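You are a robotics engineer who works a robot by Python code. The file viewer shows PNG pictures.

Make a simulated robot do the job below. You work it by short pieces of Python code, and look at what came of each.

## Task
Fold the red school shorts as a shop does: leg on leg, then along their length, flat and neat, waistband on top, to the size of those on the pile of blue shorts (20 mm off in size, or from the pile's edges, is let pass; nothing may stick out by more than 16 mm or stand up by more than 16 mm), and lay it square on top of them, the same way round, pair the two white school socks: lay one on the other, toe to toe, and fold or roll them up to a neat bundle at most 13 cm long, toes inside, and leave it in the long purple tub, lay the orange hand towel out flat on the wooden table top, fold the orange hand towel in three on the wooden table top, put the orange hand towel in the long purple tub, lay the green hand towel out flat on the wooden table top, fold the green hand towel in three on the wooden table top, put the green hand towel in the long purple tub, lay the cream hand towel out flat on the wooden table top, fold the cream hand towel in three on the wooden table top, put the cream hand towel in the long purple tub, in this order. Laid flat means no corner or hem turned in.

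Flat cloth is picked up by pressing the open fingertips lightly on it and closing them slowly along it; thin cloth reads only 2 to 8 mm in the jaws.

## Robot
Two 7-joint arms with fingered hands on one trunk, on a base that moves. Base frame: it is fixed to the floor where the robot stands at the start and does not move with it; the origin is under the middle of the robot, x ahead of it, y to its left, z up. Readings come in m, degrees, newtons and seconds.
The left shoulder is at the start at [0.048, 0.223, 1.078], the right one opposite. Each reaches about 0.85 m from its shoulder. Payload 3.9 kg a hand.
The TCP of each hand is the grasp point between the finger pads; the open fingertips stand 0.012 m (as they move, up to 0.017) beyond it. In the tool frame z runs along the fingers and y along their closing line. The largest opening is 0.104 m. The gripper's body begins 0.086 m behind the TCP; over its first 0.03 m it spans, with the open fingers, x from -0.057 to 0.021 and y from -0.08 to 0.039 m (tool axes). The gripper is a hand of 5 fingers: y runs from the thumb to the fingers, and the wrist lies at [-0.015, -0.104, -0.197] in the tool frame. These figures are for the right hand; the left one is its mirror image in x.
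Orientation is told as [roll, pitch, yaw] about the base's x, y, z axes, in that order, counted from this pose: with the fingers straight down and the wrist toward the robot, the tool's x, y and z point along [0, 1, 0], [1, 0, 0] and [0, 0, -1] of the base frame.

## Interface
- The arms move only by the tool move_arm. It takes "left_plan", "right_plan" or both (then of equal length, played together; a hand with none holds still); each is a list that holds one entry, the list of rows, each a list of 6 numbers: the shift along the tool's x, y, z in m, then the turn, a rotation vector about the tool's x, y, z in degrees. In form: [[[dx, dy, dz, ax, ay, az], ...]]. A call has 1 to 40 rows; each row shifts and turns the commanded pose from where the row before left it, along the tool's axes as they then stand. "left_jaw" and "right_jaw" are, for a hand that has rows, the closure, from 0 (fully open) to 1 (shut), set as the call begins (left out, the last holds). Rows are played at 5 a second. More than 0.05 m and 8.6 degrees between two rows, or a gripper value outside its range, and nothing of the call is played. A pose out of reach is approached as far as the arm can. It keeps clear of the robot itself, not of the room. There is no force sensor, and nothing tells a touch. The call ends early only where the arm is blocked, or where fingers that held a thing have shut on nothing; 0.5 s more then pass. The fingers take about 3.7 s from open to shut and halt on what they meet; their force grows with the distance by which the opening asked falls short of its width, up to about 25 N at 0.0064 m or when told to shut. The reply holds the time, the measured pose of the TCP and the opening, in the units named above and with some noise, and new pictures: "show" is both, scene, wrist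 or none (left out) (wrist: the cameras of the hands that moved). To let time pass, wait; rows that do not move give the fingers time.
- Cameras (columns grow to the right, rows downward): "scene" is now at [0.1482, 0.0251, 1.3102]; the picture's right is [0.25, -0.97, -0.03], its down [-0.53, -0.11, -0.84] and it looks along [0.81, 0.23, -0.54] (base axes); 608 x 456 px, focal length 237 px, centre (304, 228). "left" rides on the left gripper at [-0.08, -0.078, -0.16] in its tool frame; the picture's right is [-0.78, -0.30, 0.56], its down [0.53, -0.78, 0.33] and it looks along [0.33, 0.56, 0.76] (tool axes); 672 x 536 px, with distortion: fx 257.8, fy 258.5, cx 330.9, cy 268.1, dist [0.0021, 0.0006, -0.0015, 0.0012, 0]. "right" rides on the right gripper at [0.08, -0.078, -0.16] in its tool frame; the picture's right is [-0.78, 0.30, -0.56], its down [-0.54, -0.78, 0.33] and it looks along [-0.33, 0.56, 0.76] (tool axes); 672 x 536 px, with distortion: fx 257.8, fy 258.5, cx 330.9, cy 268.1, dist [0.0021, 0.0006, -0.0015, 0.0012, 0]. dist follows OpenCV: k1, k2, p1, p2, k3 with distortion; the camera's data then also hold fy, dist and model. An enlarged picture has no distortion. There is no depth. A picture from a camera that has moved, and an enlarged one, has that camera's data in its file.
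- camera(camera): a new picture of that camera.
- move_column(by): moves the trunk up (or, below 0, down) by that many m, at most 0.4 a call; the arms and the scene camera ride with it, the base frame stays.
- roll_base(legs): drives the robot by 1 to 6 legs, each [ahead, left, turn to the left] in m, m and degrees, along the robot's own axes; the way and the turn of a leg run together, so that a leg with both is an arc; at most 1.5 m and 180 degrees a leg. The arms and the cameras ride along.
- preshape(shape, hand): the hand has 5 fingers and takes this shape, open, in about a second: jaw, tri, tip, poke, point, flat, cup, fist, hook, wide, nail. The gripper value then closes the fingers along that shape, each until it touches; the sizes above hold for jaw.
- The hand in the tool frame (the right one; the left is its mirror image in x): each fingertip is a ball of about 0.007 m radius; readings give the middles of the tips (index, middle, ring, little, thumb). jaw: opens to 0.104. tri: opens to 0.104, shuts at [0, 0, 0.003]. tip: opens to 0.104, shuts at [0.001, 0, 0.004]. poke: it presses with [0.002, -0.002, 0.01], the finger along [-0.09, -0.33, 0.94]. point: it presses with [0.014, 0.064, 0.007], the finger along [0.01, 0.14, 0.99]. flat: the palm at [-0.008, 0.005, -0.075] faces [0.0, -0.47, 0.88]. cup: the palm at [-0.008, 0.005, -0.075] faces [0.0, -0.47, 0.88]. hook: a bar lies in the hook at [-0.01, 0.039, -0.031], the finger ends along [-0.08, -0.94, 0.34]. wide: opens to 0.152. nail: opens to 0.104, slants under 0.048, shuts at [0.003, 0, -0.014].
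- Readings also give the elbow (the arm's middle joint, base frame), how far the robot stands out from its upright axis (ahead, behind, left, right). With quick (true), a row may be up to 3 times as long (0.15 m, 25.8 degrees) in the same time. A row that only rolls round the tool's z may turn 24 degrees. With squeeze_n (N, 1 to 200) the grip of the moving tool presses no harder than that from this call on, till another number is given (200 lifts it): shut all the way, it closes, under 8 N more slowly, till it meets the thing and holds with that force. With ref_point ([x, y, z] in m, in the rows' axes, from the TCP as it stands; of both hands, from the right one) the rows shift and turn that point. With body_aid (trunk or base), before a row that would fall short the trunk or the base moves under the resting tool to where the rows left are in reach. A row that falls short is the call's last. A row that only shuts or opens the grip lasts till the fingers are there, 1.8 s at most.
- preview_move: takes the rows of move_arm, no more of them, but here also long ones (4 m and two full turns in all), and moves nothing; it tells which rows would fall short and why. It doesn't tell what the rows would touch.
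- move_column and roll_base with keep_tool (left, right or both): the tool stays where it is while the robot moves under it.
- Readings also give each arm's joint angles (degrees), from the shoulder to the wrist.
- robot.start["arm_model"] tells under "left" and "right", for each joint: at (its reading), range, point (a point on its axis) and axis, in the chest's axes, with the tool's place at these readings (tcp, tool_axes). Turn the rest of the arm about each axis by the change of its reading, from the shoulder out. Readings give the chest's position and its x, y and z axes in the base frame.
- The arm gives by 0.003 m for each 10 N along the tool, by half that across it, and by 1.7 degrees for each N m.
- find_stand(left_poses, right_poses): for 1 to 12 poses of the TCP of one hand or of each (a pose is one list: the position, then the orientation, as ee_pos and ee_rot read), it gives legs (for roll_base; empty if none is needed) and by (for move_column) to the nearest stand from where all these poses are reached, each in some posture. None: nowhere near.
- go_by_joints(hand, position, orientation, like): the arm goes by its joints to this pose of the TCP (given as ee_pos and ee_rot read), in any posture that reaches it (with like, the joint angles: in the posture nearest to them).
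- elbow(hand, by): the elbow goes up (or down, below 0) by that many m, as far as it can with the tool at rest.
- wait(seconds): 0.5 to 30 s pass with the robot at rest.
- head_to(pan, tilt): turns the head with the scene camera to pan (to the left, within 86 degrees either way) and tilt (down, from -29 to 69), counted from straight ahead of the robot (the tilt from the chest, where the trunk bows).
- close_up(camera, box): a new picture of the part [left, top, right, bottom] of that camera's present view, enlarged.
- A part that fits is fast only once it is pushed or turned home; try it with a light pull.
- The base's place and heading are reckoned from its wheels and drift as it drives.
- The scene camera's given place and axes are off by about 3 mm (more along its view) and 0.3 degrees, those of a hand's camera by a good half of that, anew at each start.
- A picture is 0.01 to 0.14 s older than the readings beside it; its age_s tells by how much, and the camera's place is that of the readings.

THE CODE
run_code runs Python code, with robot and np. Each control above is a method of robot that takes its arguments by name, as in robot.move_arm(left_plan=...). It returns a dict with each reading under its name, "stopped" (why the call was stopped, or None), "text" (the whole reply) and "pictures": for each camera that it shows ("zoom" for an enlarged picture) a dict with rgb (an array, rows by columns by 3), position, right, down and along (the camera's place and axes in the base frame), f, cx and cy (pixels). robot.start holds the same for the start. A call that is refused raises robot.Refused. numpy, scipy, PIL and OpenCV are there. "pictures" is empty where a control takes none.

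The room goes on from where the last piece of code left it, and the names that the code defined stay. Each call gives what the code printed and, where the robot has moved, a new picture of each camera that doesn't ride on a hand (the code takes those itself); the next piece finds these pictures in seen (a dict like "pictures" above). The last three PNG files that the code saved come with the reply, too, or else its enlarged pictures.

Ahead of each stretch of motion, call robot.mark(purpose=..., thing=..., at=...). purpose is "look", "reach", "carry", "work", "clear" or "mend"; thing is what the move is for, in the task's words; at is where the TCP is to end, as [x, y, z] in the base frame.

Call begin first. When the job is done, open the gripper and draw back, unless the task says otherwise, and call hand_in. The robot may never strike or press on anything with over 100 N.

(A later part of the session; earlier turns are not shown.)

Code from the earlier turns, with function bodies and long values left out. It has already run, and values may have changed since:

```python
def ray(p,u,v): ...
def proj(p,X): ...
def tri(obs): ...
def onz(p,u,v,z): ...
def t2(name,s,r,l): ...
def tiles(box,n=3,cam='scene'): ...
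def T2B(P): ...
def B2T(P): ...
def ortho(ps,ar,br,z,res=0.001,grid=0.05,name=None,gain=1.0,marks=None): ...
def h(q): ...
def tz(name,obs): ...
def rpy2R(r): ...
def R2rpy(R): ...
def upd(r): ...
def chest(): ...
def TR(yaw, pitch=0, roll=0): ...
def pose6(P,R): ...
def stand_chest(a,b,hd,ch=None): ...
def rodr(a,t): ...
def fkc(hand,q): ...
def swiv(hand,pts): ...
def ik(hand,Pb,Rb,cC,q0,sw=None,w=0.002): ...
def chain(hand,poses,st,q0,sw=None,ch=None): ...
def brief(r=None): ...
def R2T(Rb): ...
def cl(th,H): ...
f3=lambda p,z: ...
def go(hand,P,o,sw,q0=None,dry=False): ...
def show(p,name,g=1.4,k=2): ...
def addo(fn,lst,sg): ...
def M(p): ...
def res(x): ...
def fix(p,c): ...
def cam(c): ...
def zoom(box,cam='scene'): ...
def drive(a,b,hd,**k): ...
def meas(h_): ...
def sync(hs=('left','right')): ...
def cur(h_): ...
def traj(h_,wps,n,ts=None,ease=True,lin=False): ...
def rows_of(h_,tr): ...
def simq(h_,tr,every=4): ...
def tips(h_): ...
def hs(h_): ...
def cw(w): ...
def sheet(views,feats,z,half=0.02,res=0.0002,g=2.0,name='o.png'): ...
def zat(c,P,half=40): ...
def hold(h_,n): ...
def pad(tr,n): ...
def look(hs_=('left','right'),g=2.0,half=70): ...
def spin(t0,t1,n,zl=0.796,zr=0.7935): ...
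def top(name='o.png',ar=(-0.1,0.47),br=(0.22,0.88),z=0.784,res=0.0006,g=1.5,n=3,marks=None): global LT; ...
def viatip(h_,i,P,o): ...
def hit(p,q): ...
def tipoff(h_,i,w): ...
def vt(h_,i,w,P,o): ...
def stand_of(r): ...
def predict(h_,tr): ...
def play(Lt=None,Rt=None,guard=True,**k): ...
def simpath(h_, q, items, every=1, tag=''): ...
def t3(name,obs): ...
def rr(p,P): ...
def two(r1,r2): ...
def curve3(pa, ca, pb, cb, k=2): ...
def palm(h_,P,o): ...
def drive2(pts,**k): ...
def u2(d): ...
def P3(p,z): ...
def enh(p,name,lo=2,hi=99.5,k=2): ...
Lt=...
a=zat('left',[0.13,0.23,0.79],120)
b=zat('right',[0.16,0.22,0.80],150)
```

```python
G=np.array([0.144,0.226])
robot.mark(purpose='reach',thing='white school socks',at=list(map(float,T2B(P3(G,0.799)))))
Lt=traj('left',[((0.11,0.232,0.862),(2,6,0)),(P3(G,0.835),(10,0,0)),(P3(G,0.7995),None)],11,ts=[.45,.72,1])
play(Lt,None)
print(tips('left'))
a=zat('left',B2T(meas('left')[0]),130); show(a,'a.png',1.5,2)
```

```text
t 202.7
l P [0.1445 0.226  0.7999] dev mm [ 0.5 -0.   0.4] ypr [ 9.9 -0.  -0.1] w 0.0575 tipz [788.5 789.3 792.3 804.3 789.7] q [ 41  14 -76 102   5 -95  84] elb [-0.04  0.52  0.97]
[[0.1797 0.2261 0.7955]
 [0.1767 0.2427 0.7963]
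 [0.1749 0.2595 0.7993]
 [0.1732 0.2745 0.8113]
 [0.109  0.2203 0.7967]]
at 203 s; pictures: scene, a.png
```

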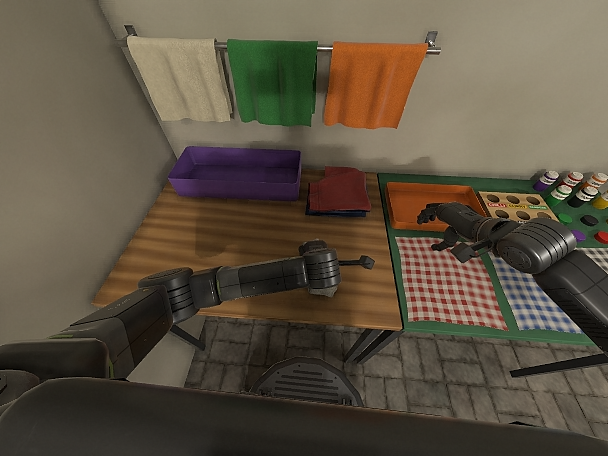

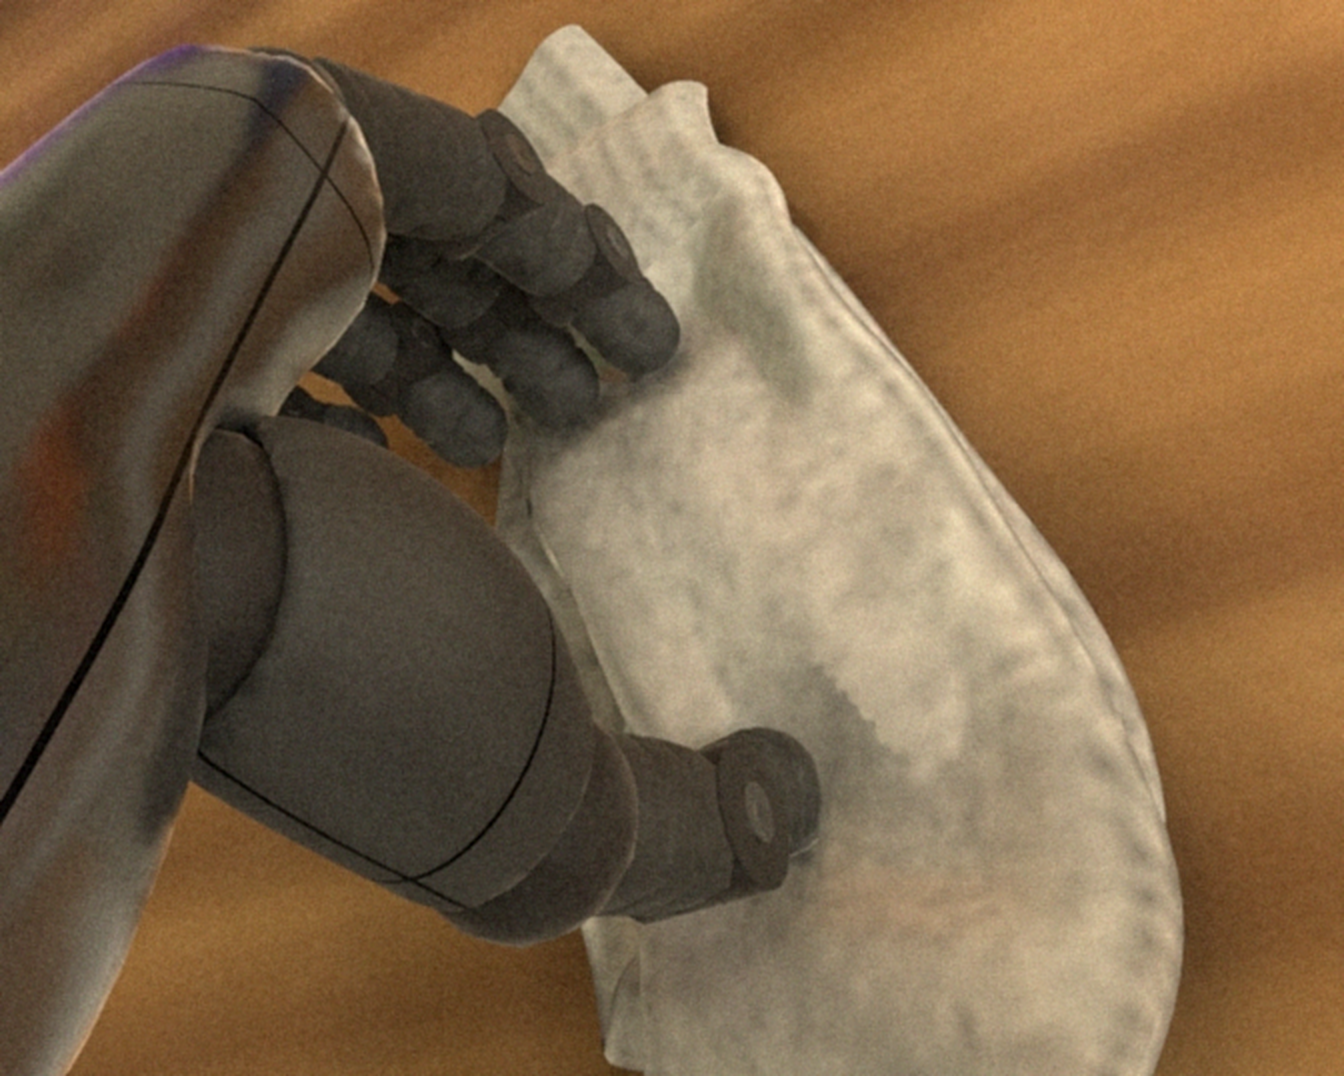

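```python
Lt=traj('left',[(P3(G,0.7955),None)],1)
play(pad(Lt,12),None,lj=1)
a=zat('left',B2T(meas('left')[0]),130); show(a,'a.png',1.5,2)
b=zat('right',[0.16,0.22,0.80],110); show(b,'b.png',1.5,2)
```

```text
t 205.6
l P [0.1445 0.2253 0.7981] dev mm [ 0.5 -0.7  2.6] ypr [ 9.9 -0.  -0.2] w 0.0 tipz [786.6 786.6 790.9 803.9 786.9] q [ 41  14 -76 102   5 -94  84] elb [-0.04  0.52  0.97]
at 207 s; pictures: scene, a.png, b.png
```

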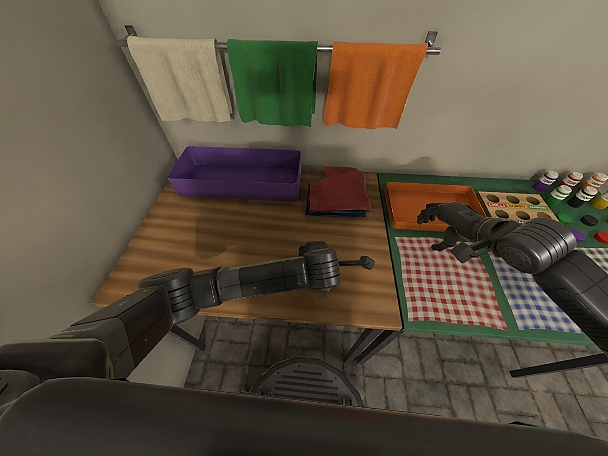

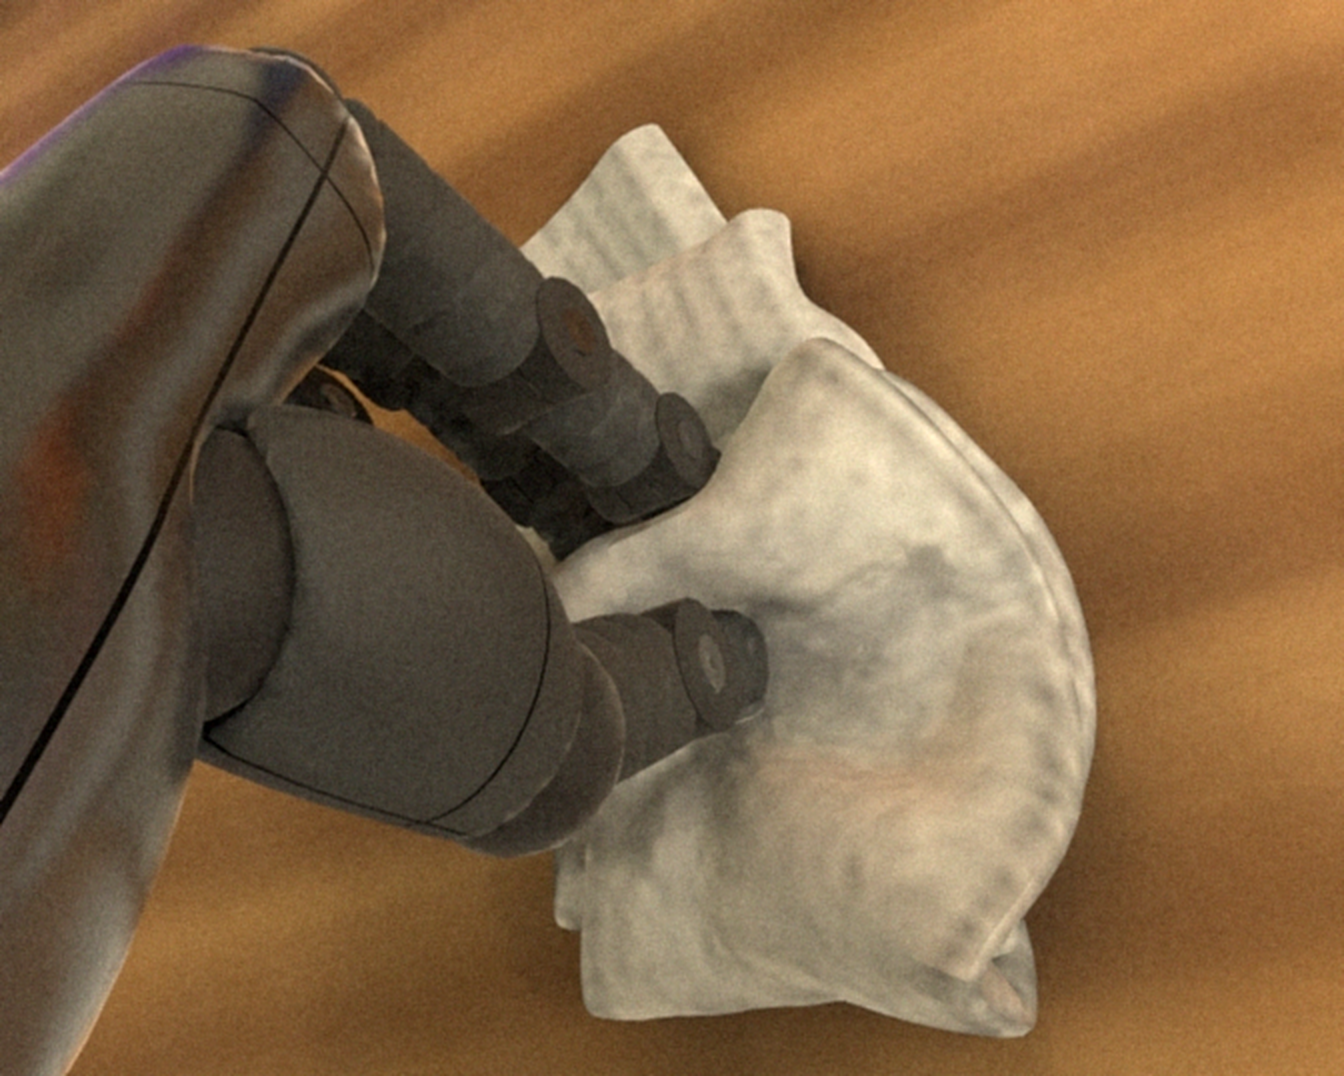

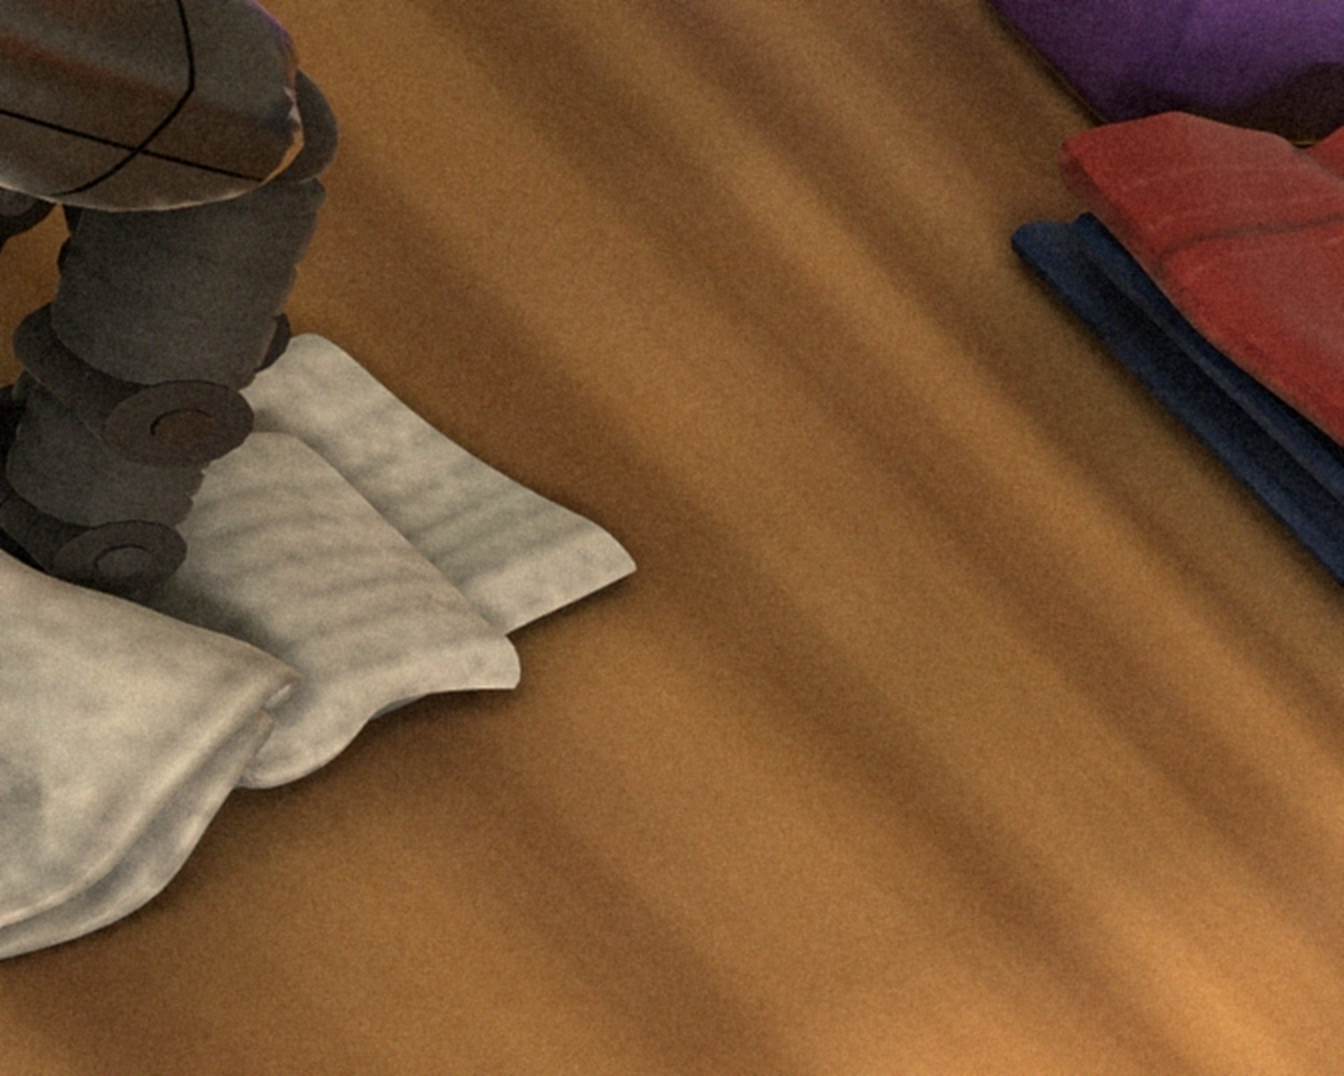

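```python
robot.mark(purpose='work',thing='white school socks',at=list(map(float,T2B([0.195,0.23,0.885]))))
Lt=traj('left',[((0.155,0.227,0.845),(5,15,0)),((0.195,0.230,0.885),(-8,52,0))],11,ts=[.38,1])
play(Lt,None)
a=zat('left',[0.19,0.23,0.85],110); show(a,'a.png',1.5,2)
b=zat('right',[0.20,0.23,0.85],110); show(b,'b.png',1.5,2)
```

```text
t 209.5
l P [0.1953 0.2296 0.8851] dev mm [ 0.3 -0.4  0.1] ypr [-7.8 52.2 -0.3] w 0.0 tipz [879.3 878.8 878.1 887.1 863.8] q [ 46  24 -98 106 -49 -82 101] elb [-0.03  0.57  1.  ]
at 210 s; pictures: scene, a.png, b.png
```

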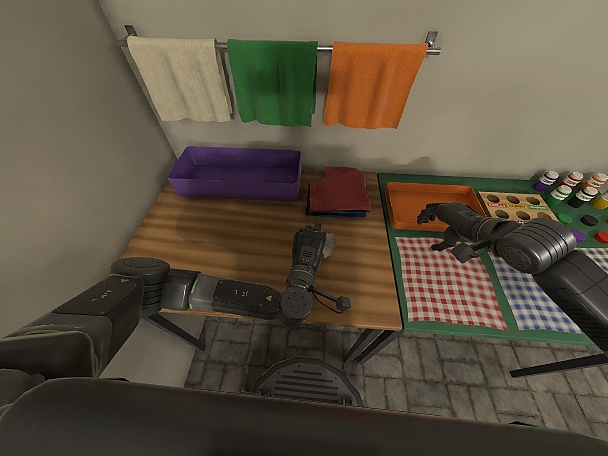

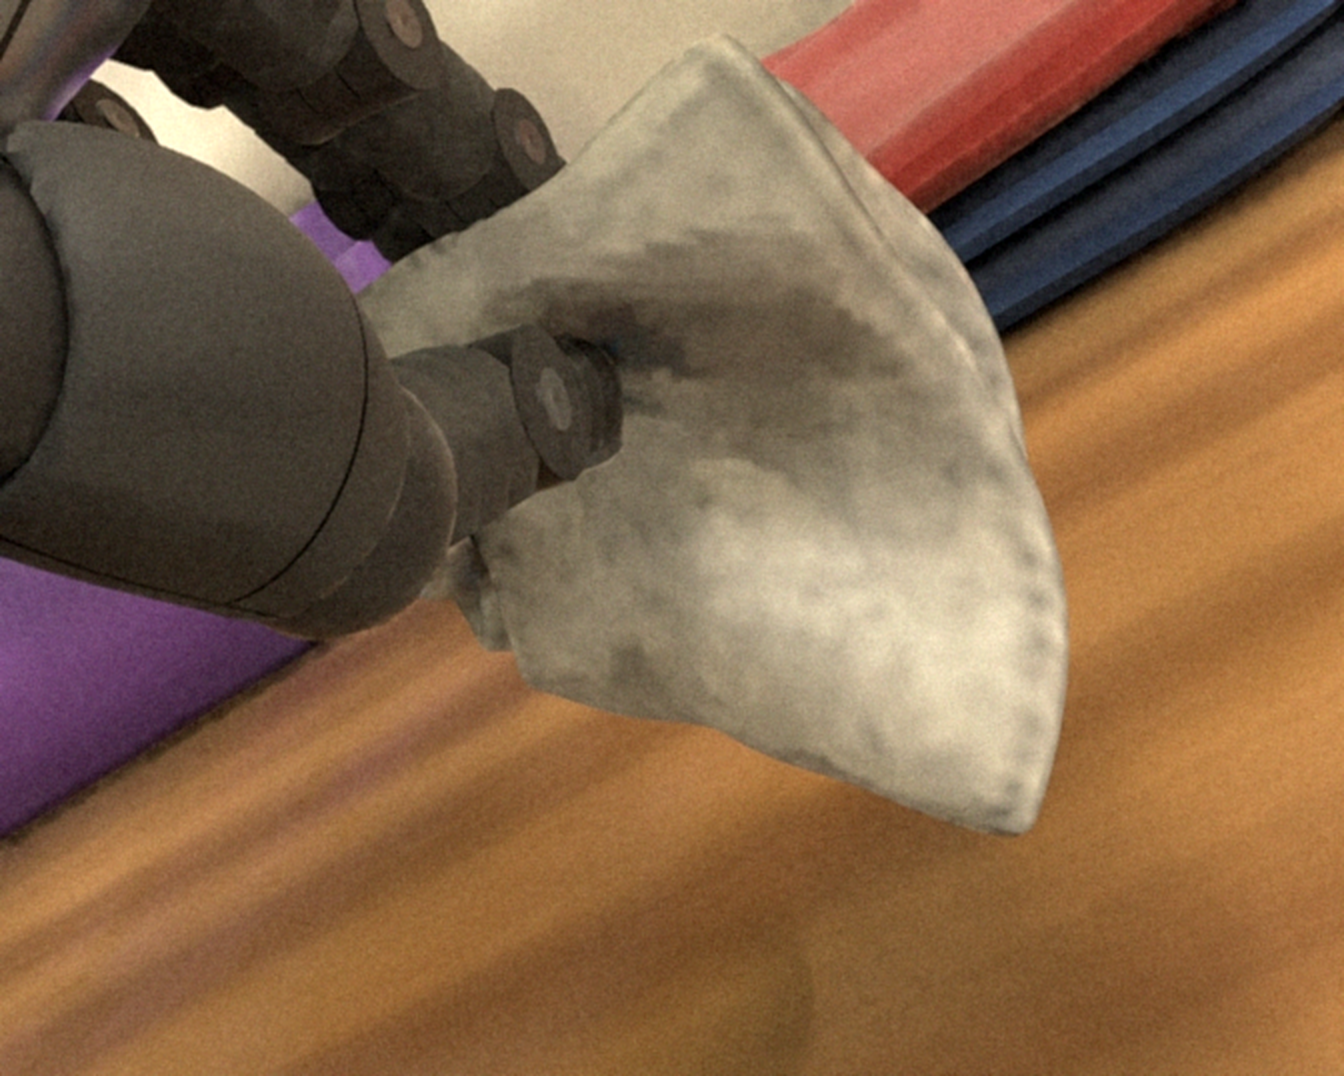

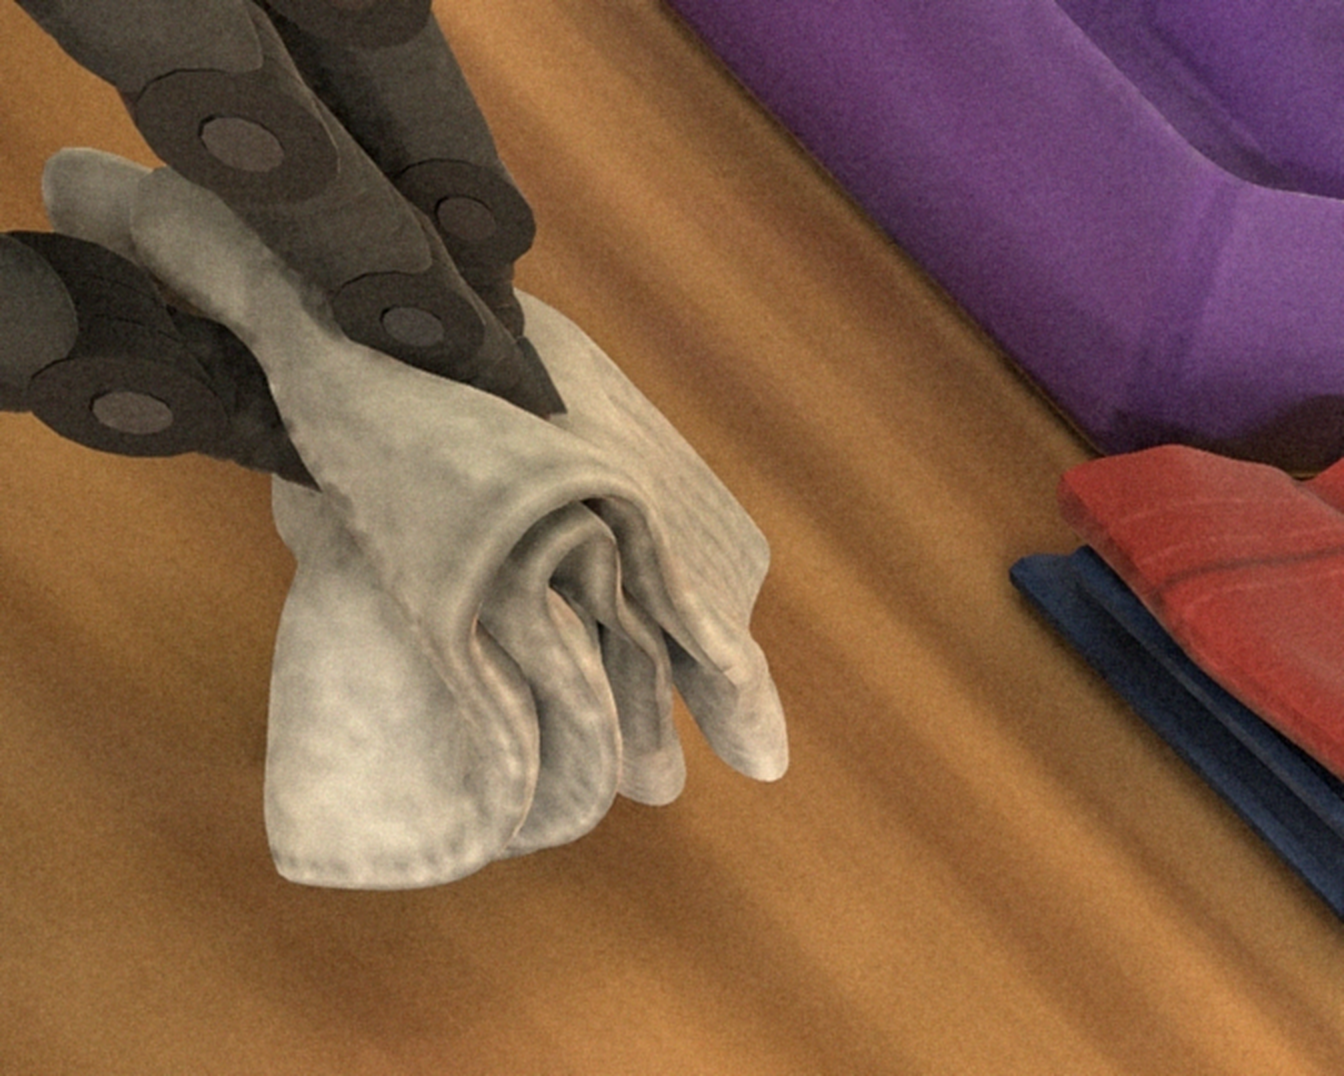

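```python
tz('fold corner R',[(a,(1025,830)),(b,(282,875))])
tz('tuft R',[(a,(722,38)),(b,(610,475))])
tz('fold corner L',[(a,(522,675)),(b,(296,555))])
print(tips('left'))
```

```text
fold corner R [0.1687 0.2096 0.8113] [0.0021, 0.0021]
tuft R [0.1946 0.1918 0.8961] [0.0006, 0.0006]
fold corner L [0.1921 0.2517 0.8378] [0.0082, 0.0082]
[[0.201  0.222  0.8863]
 [0.206  0.2367 0.8858]
 [0.1995 0.2574 0.8851]
 [0.1921 0.2731 0.8941]
 [0.1898 0.2306 0.8708]]
at 210 s; pictures: none, as the robot has not moved
```

```python
Lt=traj('left',[((0.178,0.231,0.868),(-12,66,0)),((0.146,0.234,0.848),(-15,66,0)),((0.115,0.238,0.831),(-17,61,0)),((0.092,0.241,0.818),(-18,54,0))],13,ts=[.3,.55,.78,1])
play(Lt,None,dry=True)
```

```text
left max step 0.017 m 4.1 deg
every row is in reach
  l 3 [  43   23 -105   97  -68  -85  114] e 0.000 elb [-0.04  0.57  0.98] wr [-0.03  0.29  0.86]
  l 7 [  39   25 -110   98  -73  -86  117] e 0.000 elb [-0.06  0.58  0.97] wr [-0.08  0.31  0.83]
  l 11 [  38   28 -112  105  -68  -84  112] e 0.000 elb [-0.07  0.59  0.98] wr [-0.11  0.32  0.85]
  l 12 [  38   28 -112  106  -67  -83  112] e 0.000 elb [-0.07  0.6   0.98] wr [-0.11  0.32  0.85]
at 213 s; pictures: scene
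```

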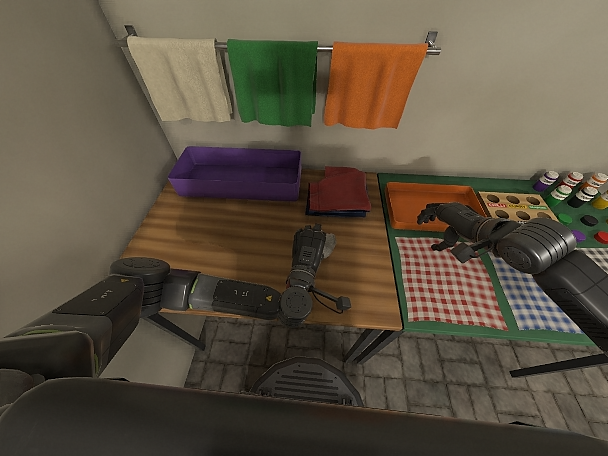

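```python
robot.mark(purpose='work',thing='white school socks',at=list(map(float,T2B([0.092,0.241,0.818]))))
play(Lt,None)
a=zat('left',[0.11,0.23,0.81],110); show(a,'a.png',1.5,2)
c=zat('scene',[0.12,0.23,0.80],35); show(c,'c.png',1.4,2)
top('o.png',ar=(0.0,0.26),br=(0.12,0.36),z=0.797,res=0.0004,g=1.4)
```

```text
t 216.2
l P [0.0915 0.2414 0.8177] dev mm [-0.5  0.4 -0.3] ypr [-18.2  53.9   0.2] w 0.0 tipz [812.  811.7 810.9 819.6 796.5] q [  37   29 -110  106  -67  -82  111] elb [-0.08  0.6   0.97]
at 218 s; pictures: scene, a.png, c.png, o.png
```

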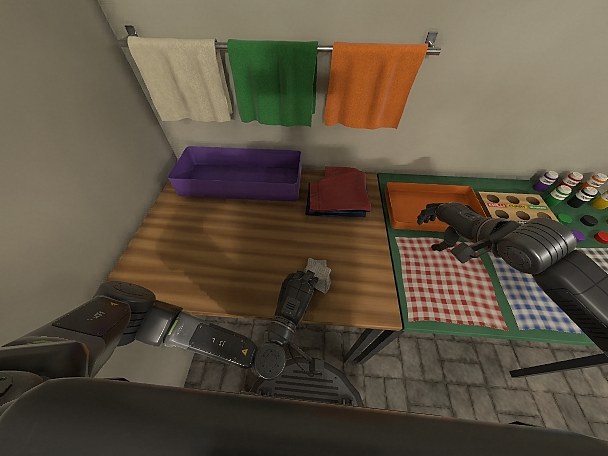

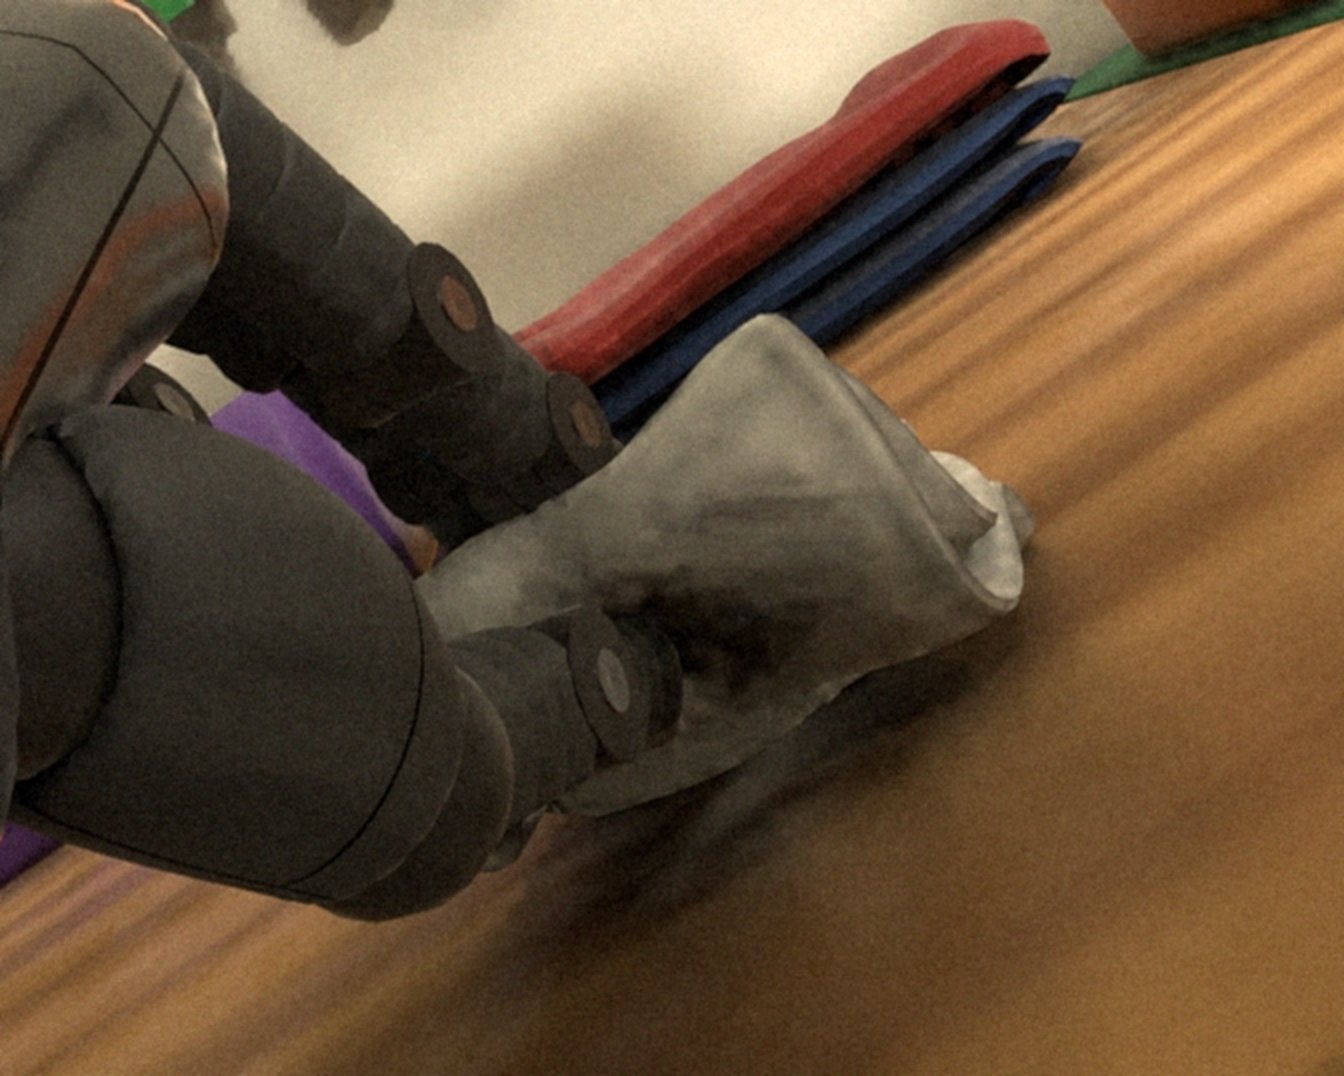

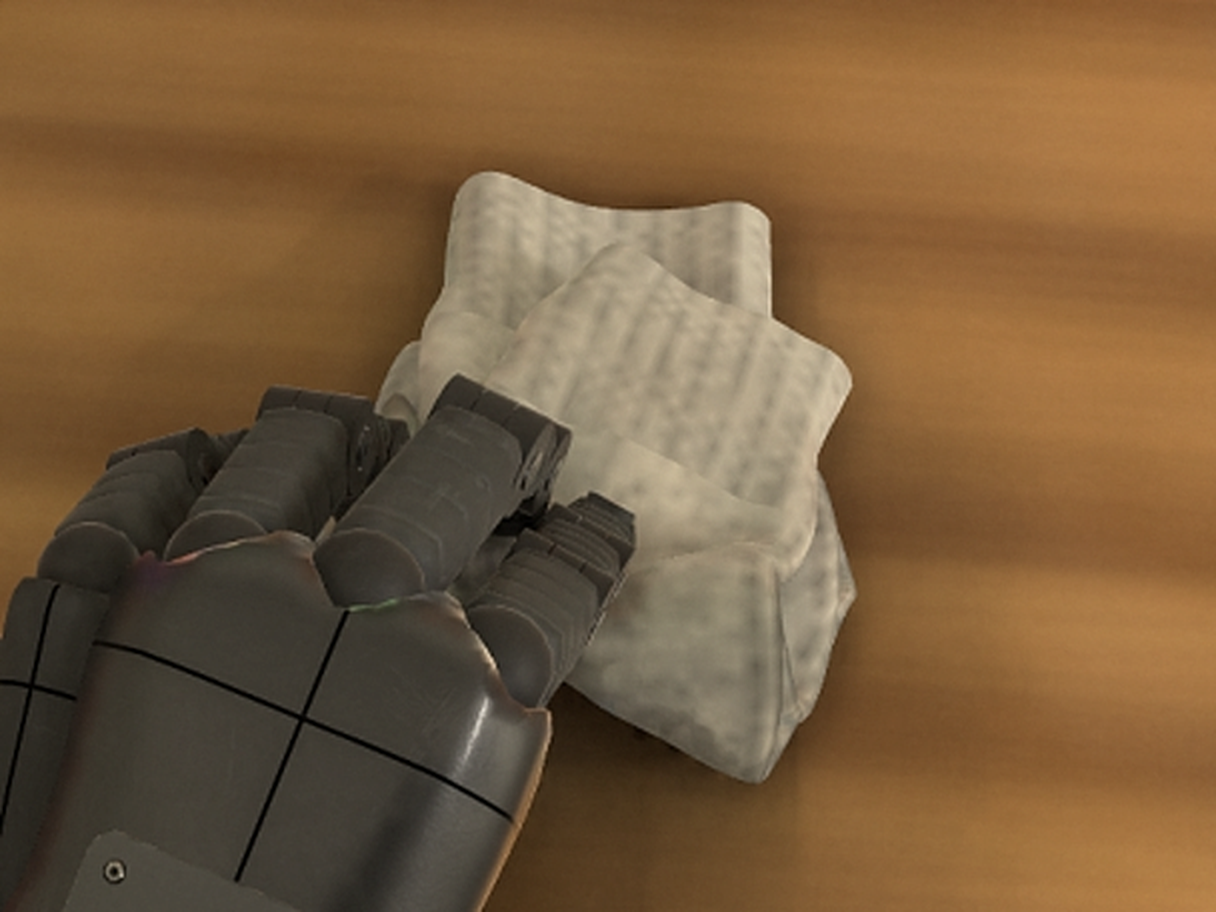

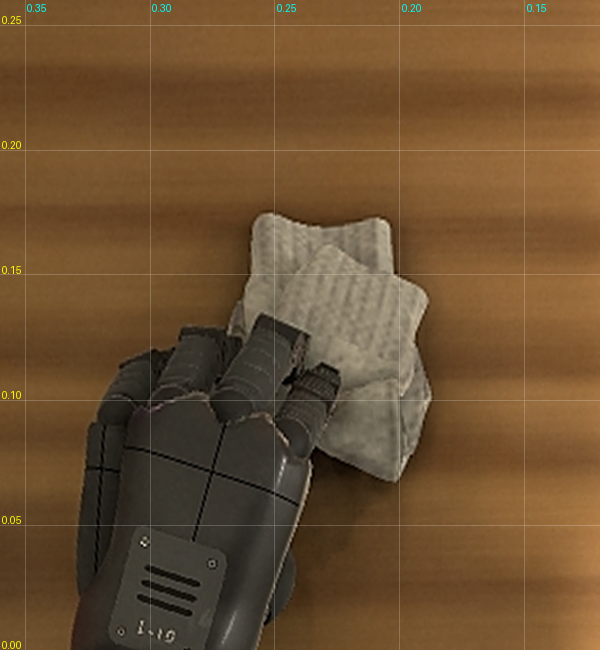

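```python
S1={}
for nm,bb in(('or',0.11),('gr',0.38),('cr',0.64)):
    S1[nm]=zat('scene',[0.55,bb,1.11],62)
S1['tub']=zat('scene',[0.5,0.545,0.82],75)
show(S1['or'],'a.png',1.2,2)
pr=cam('right'); show(pr,'b.png',1.3,2)
pl=cam('left'); show(pl,'c.png',1.3,2)
S1['R']=zat('right',[0.56,0.15,1.02],110); S1['L']=zat('left',[0.56,0.12,1.02],110); S1['L2']=zat('left',[0.56,0.38,1.02],110)
```

```text
at 223 s; pictures: a.png, b.png, c.png
```

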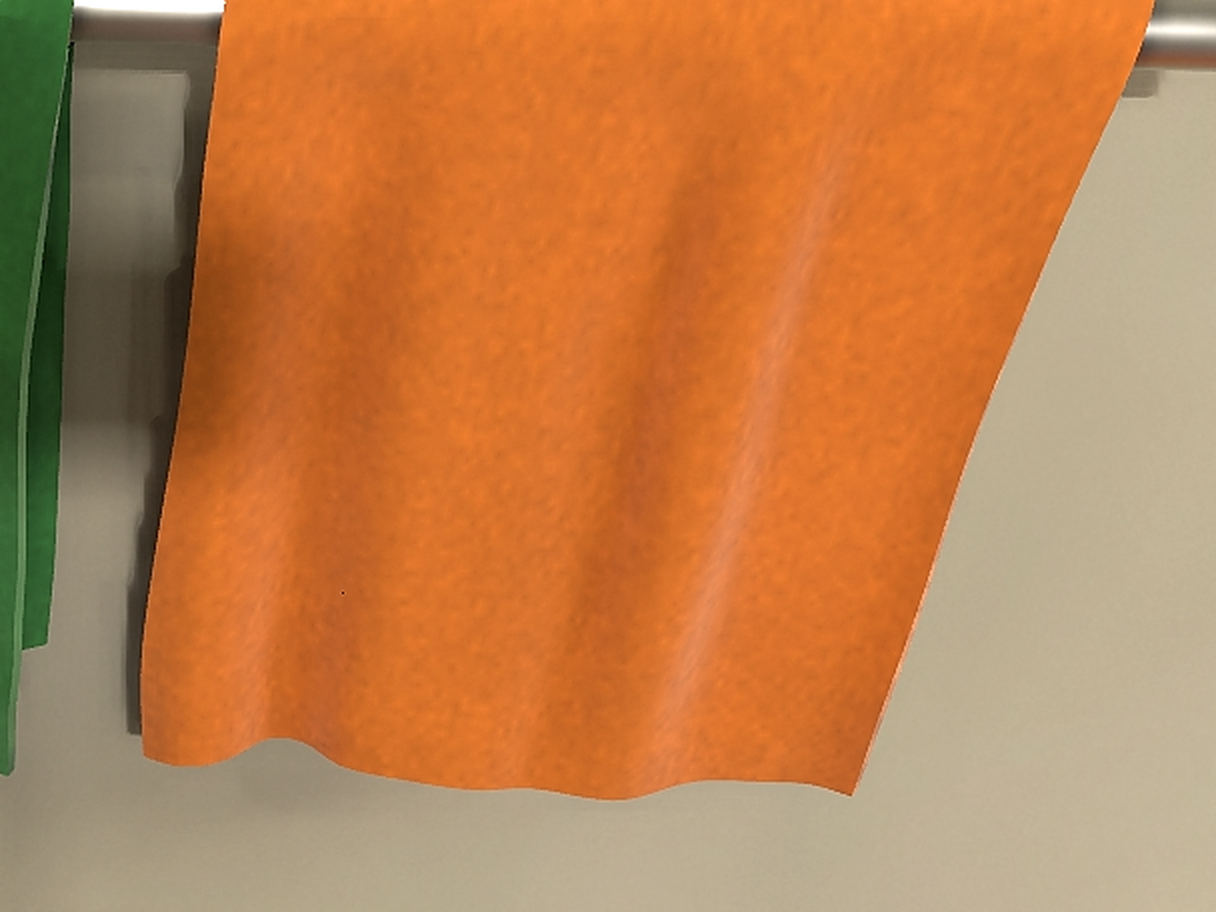

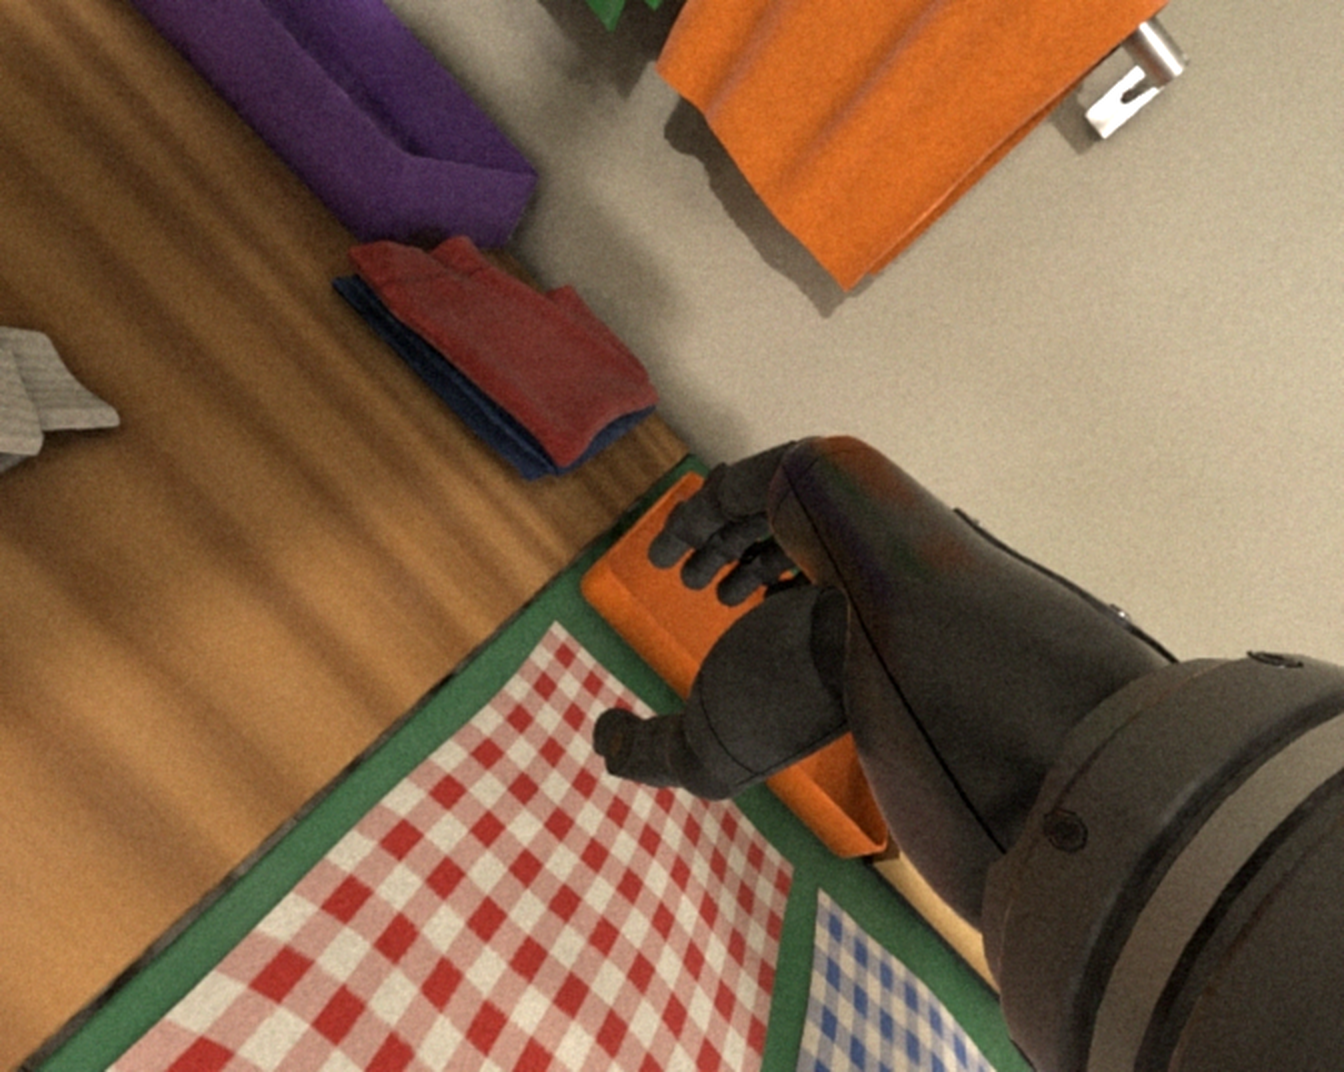

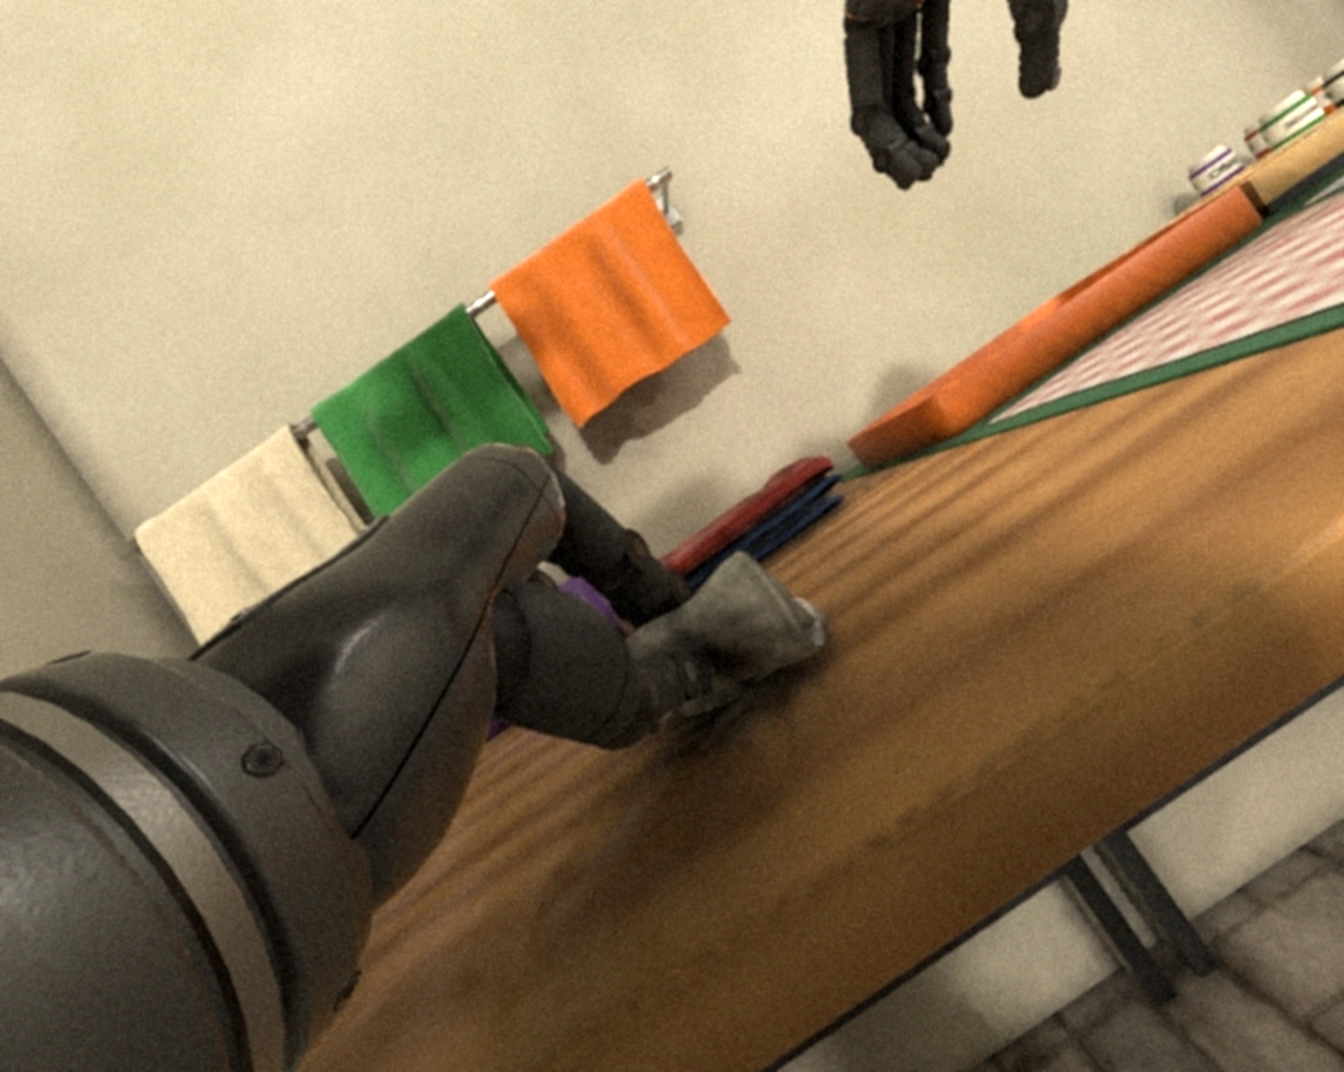

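```python
brief()
show(S1['R'],'a.png',1.2,2); show(S1['L'],'b.png',1.2,2); show(S1['tub'],'c.png',1.6,2)
```

```text
l P [0.0915 0.2414 0.8177] ypr [-18.2  53.9   0.2] w 0.0 q [  37   29 -110  106  -67  -82  111] elb [-0.077  0.599  0.974]
r P [ 0.1896 -0.0409  0.9407] ypr [20.2 15.1  0. ] w 0.0557 q [ 10  60 -16 123  46 -52  21] elb [-0.197 -0.271  1.055]
base [-0.2583  0.2338] 0.2 chest [-0.286   0.2331  1.2161] pitch 0.8 out [0.51, 0.35, 0.43, 0.59] [-0.33, 0.061]
at 223 s; pictures: a.png, b.png, c.png
```

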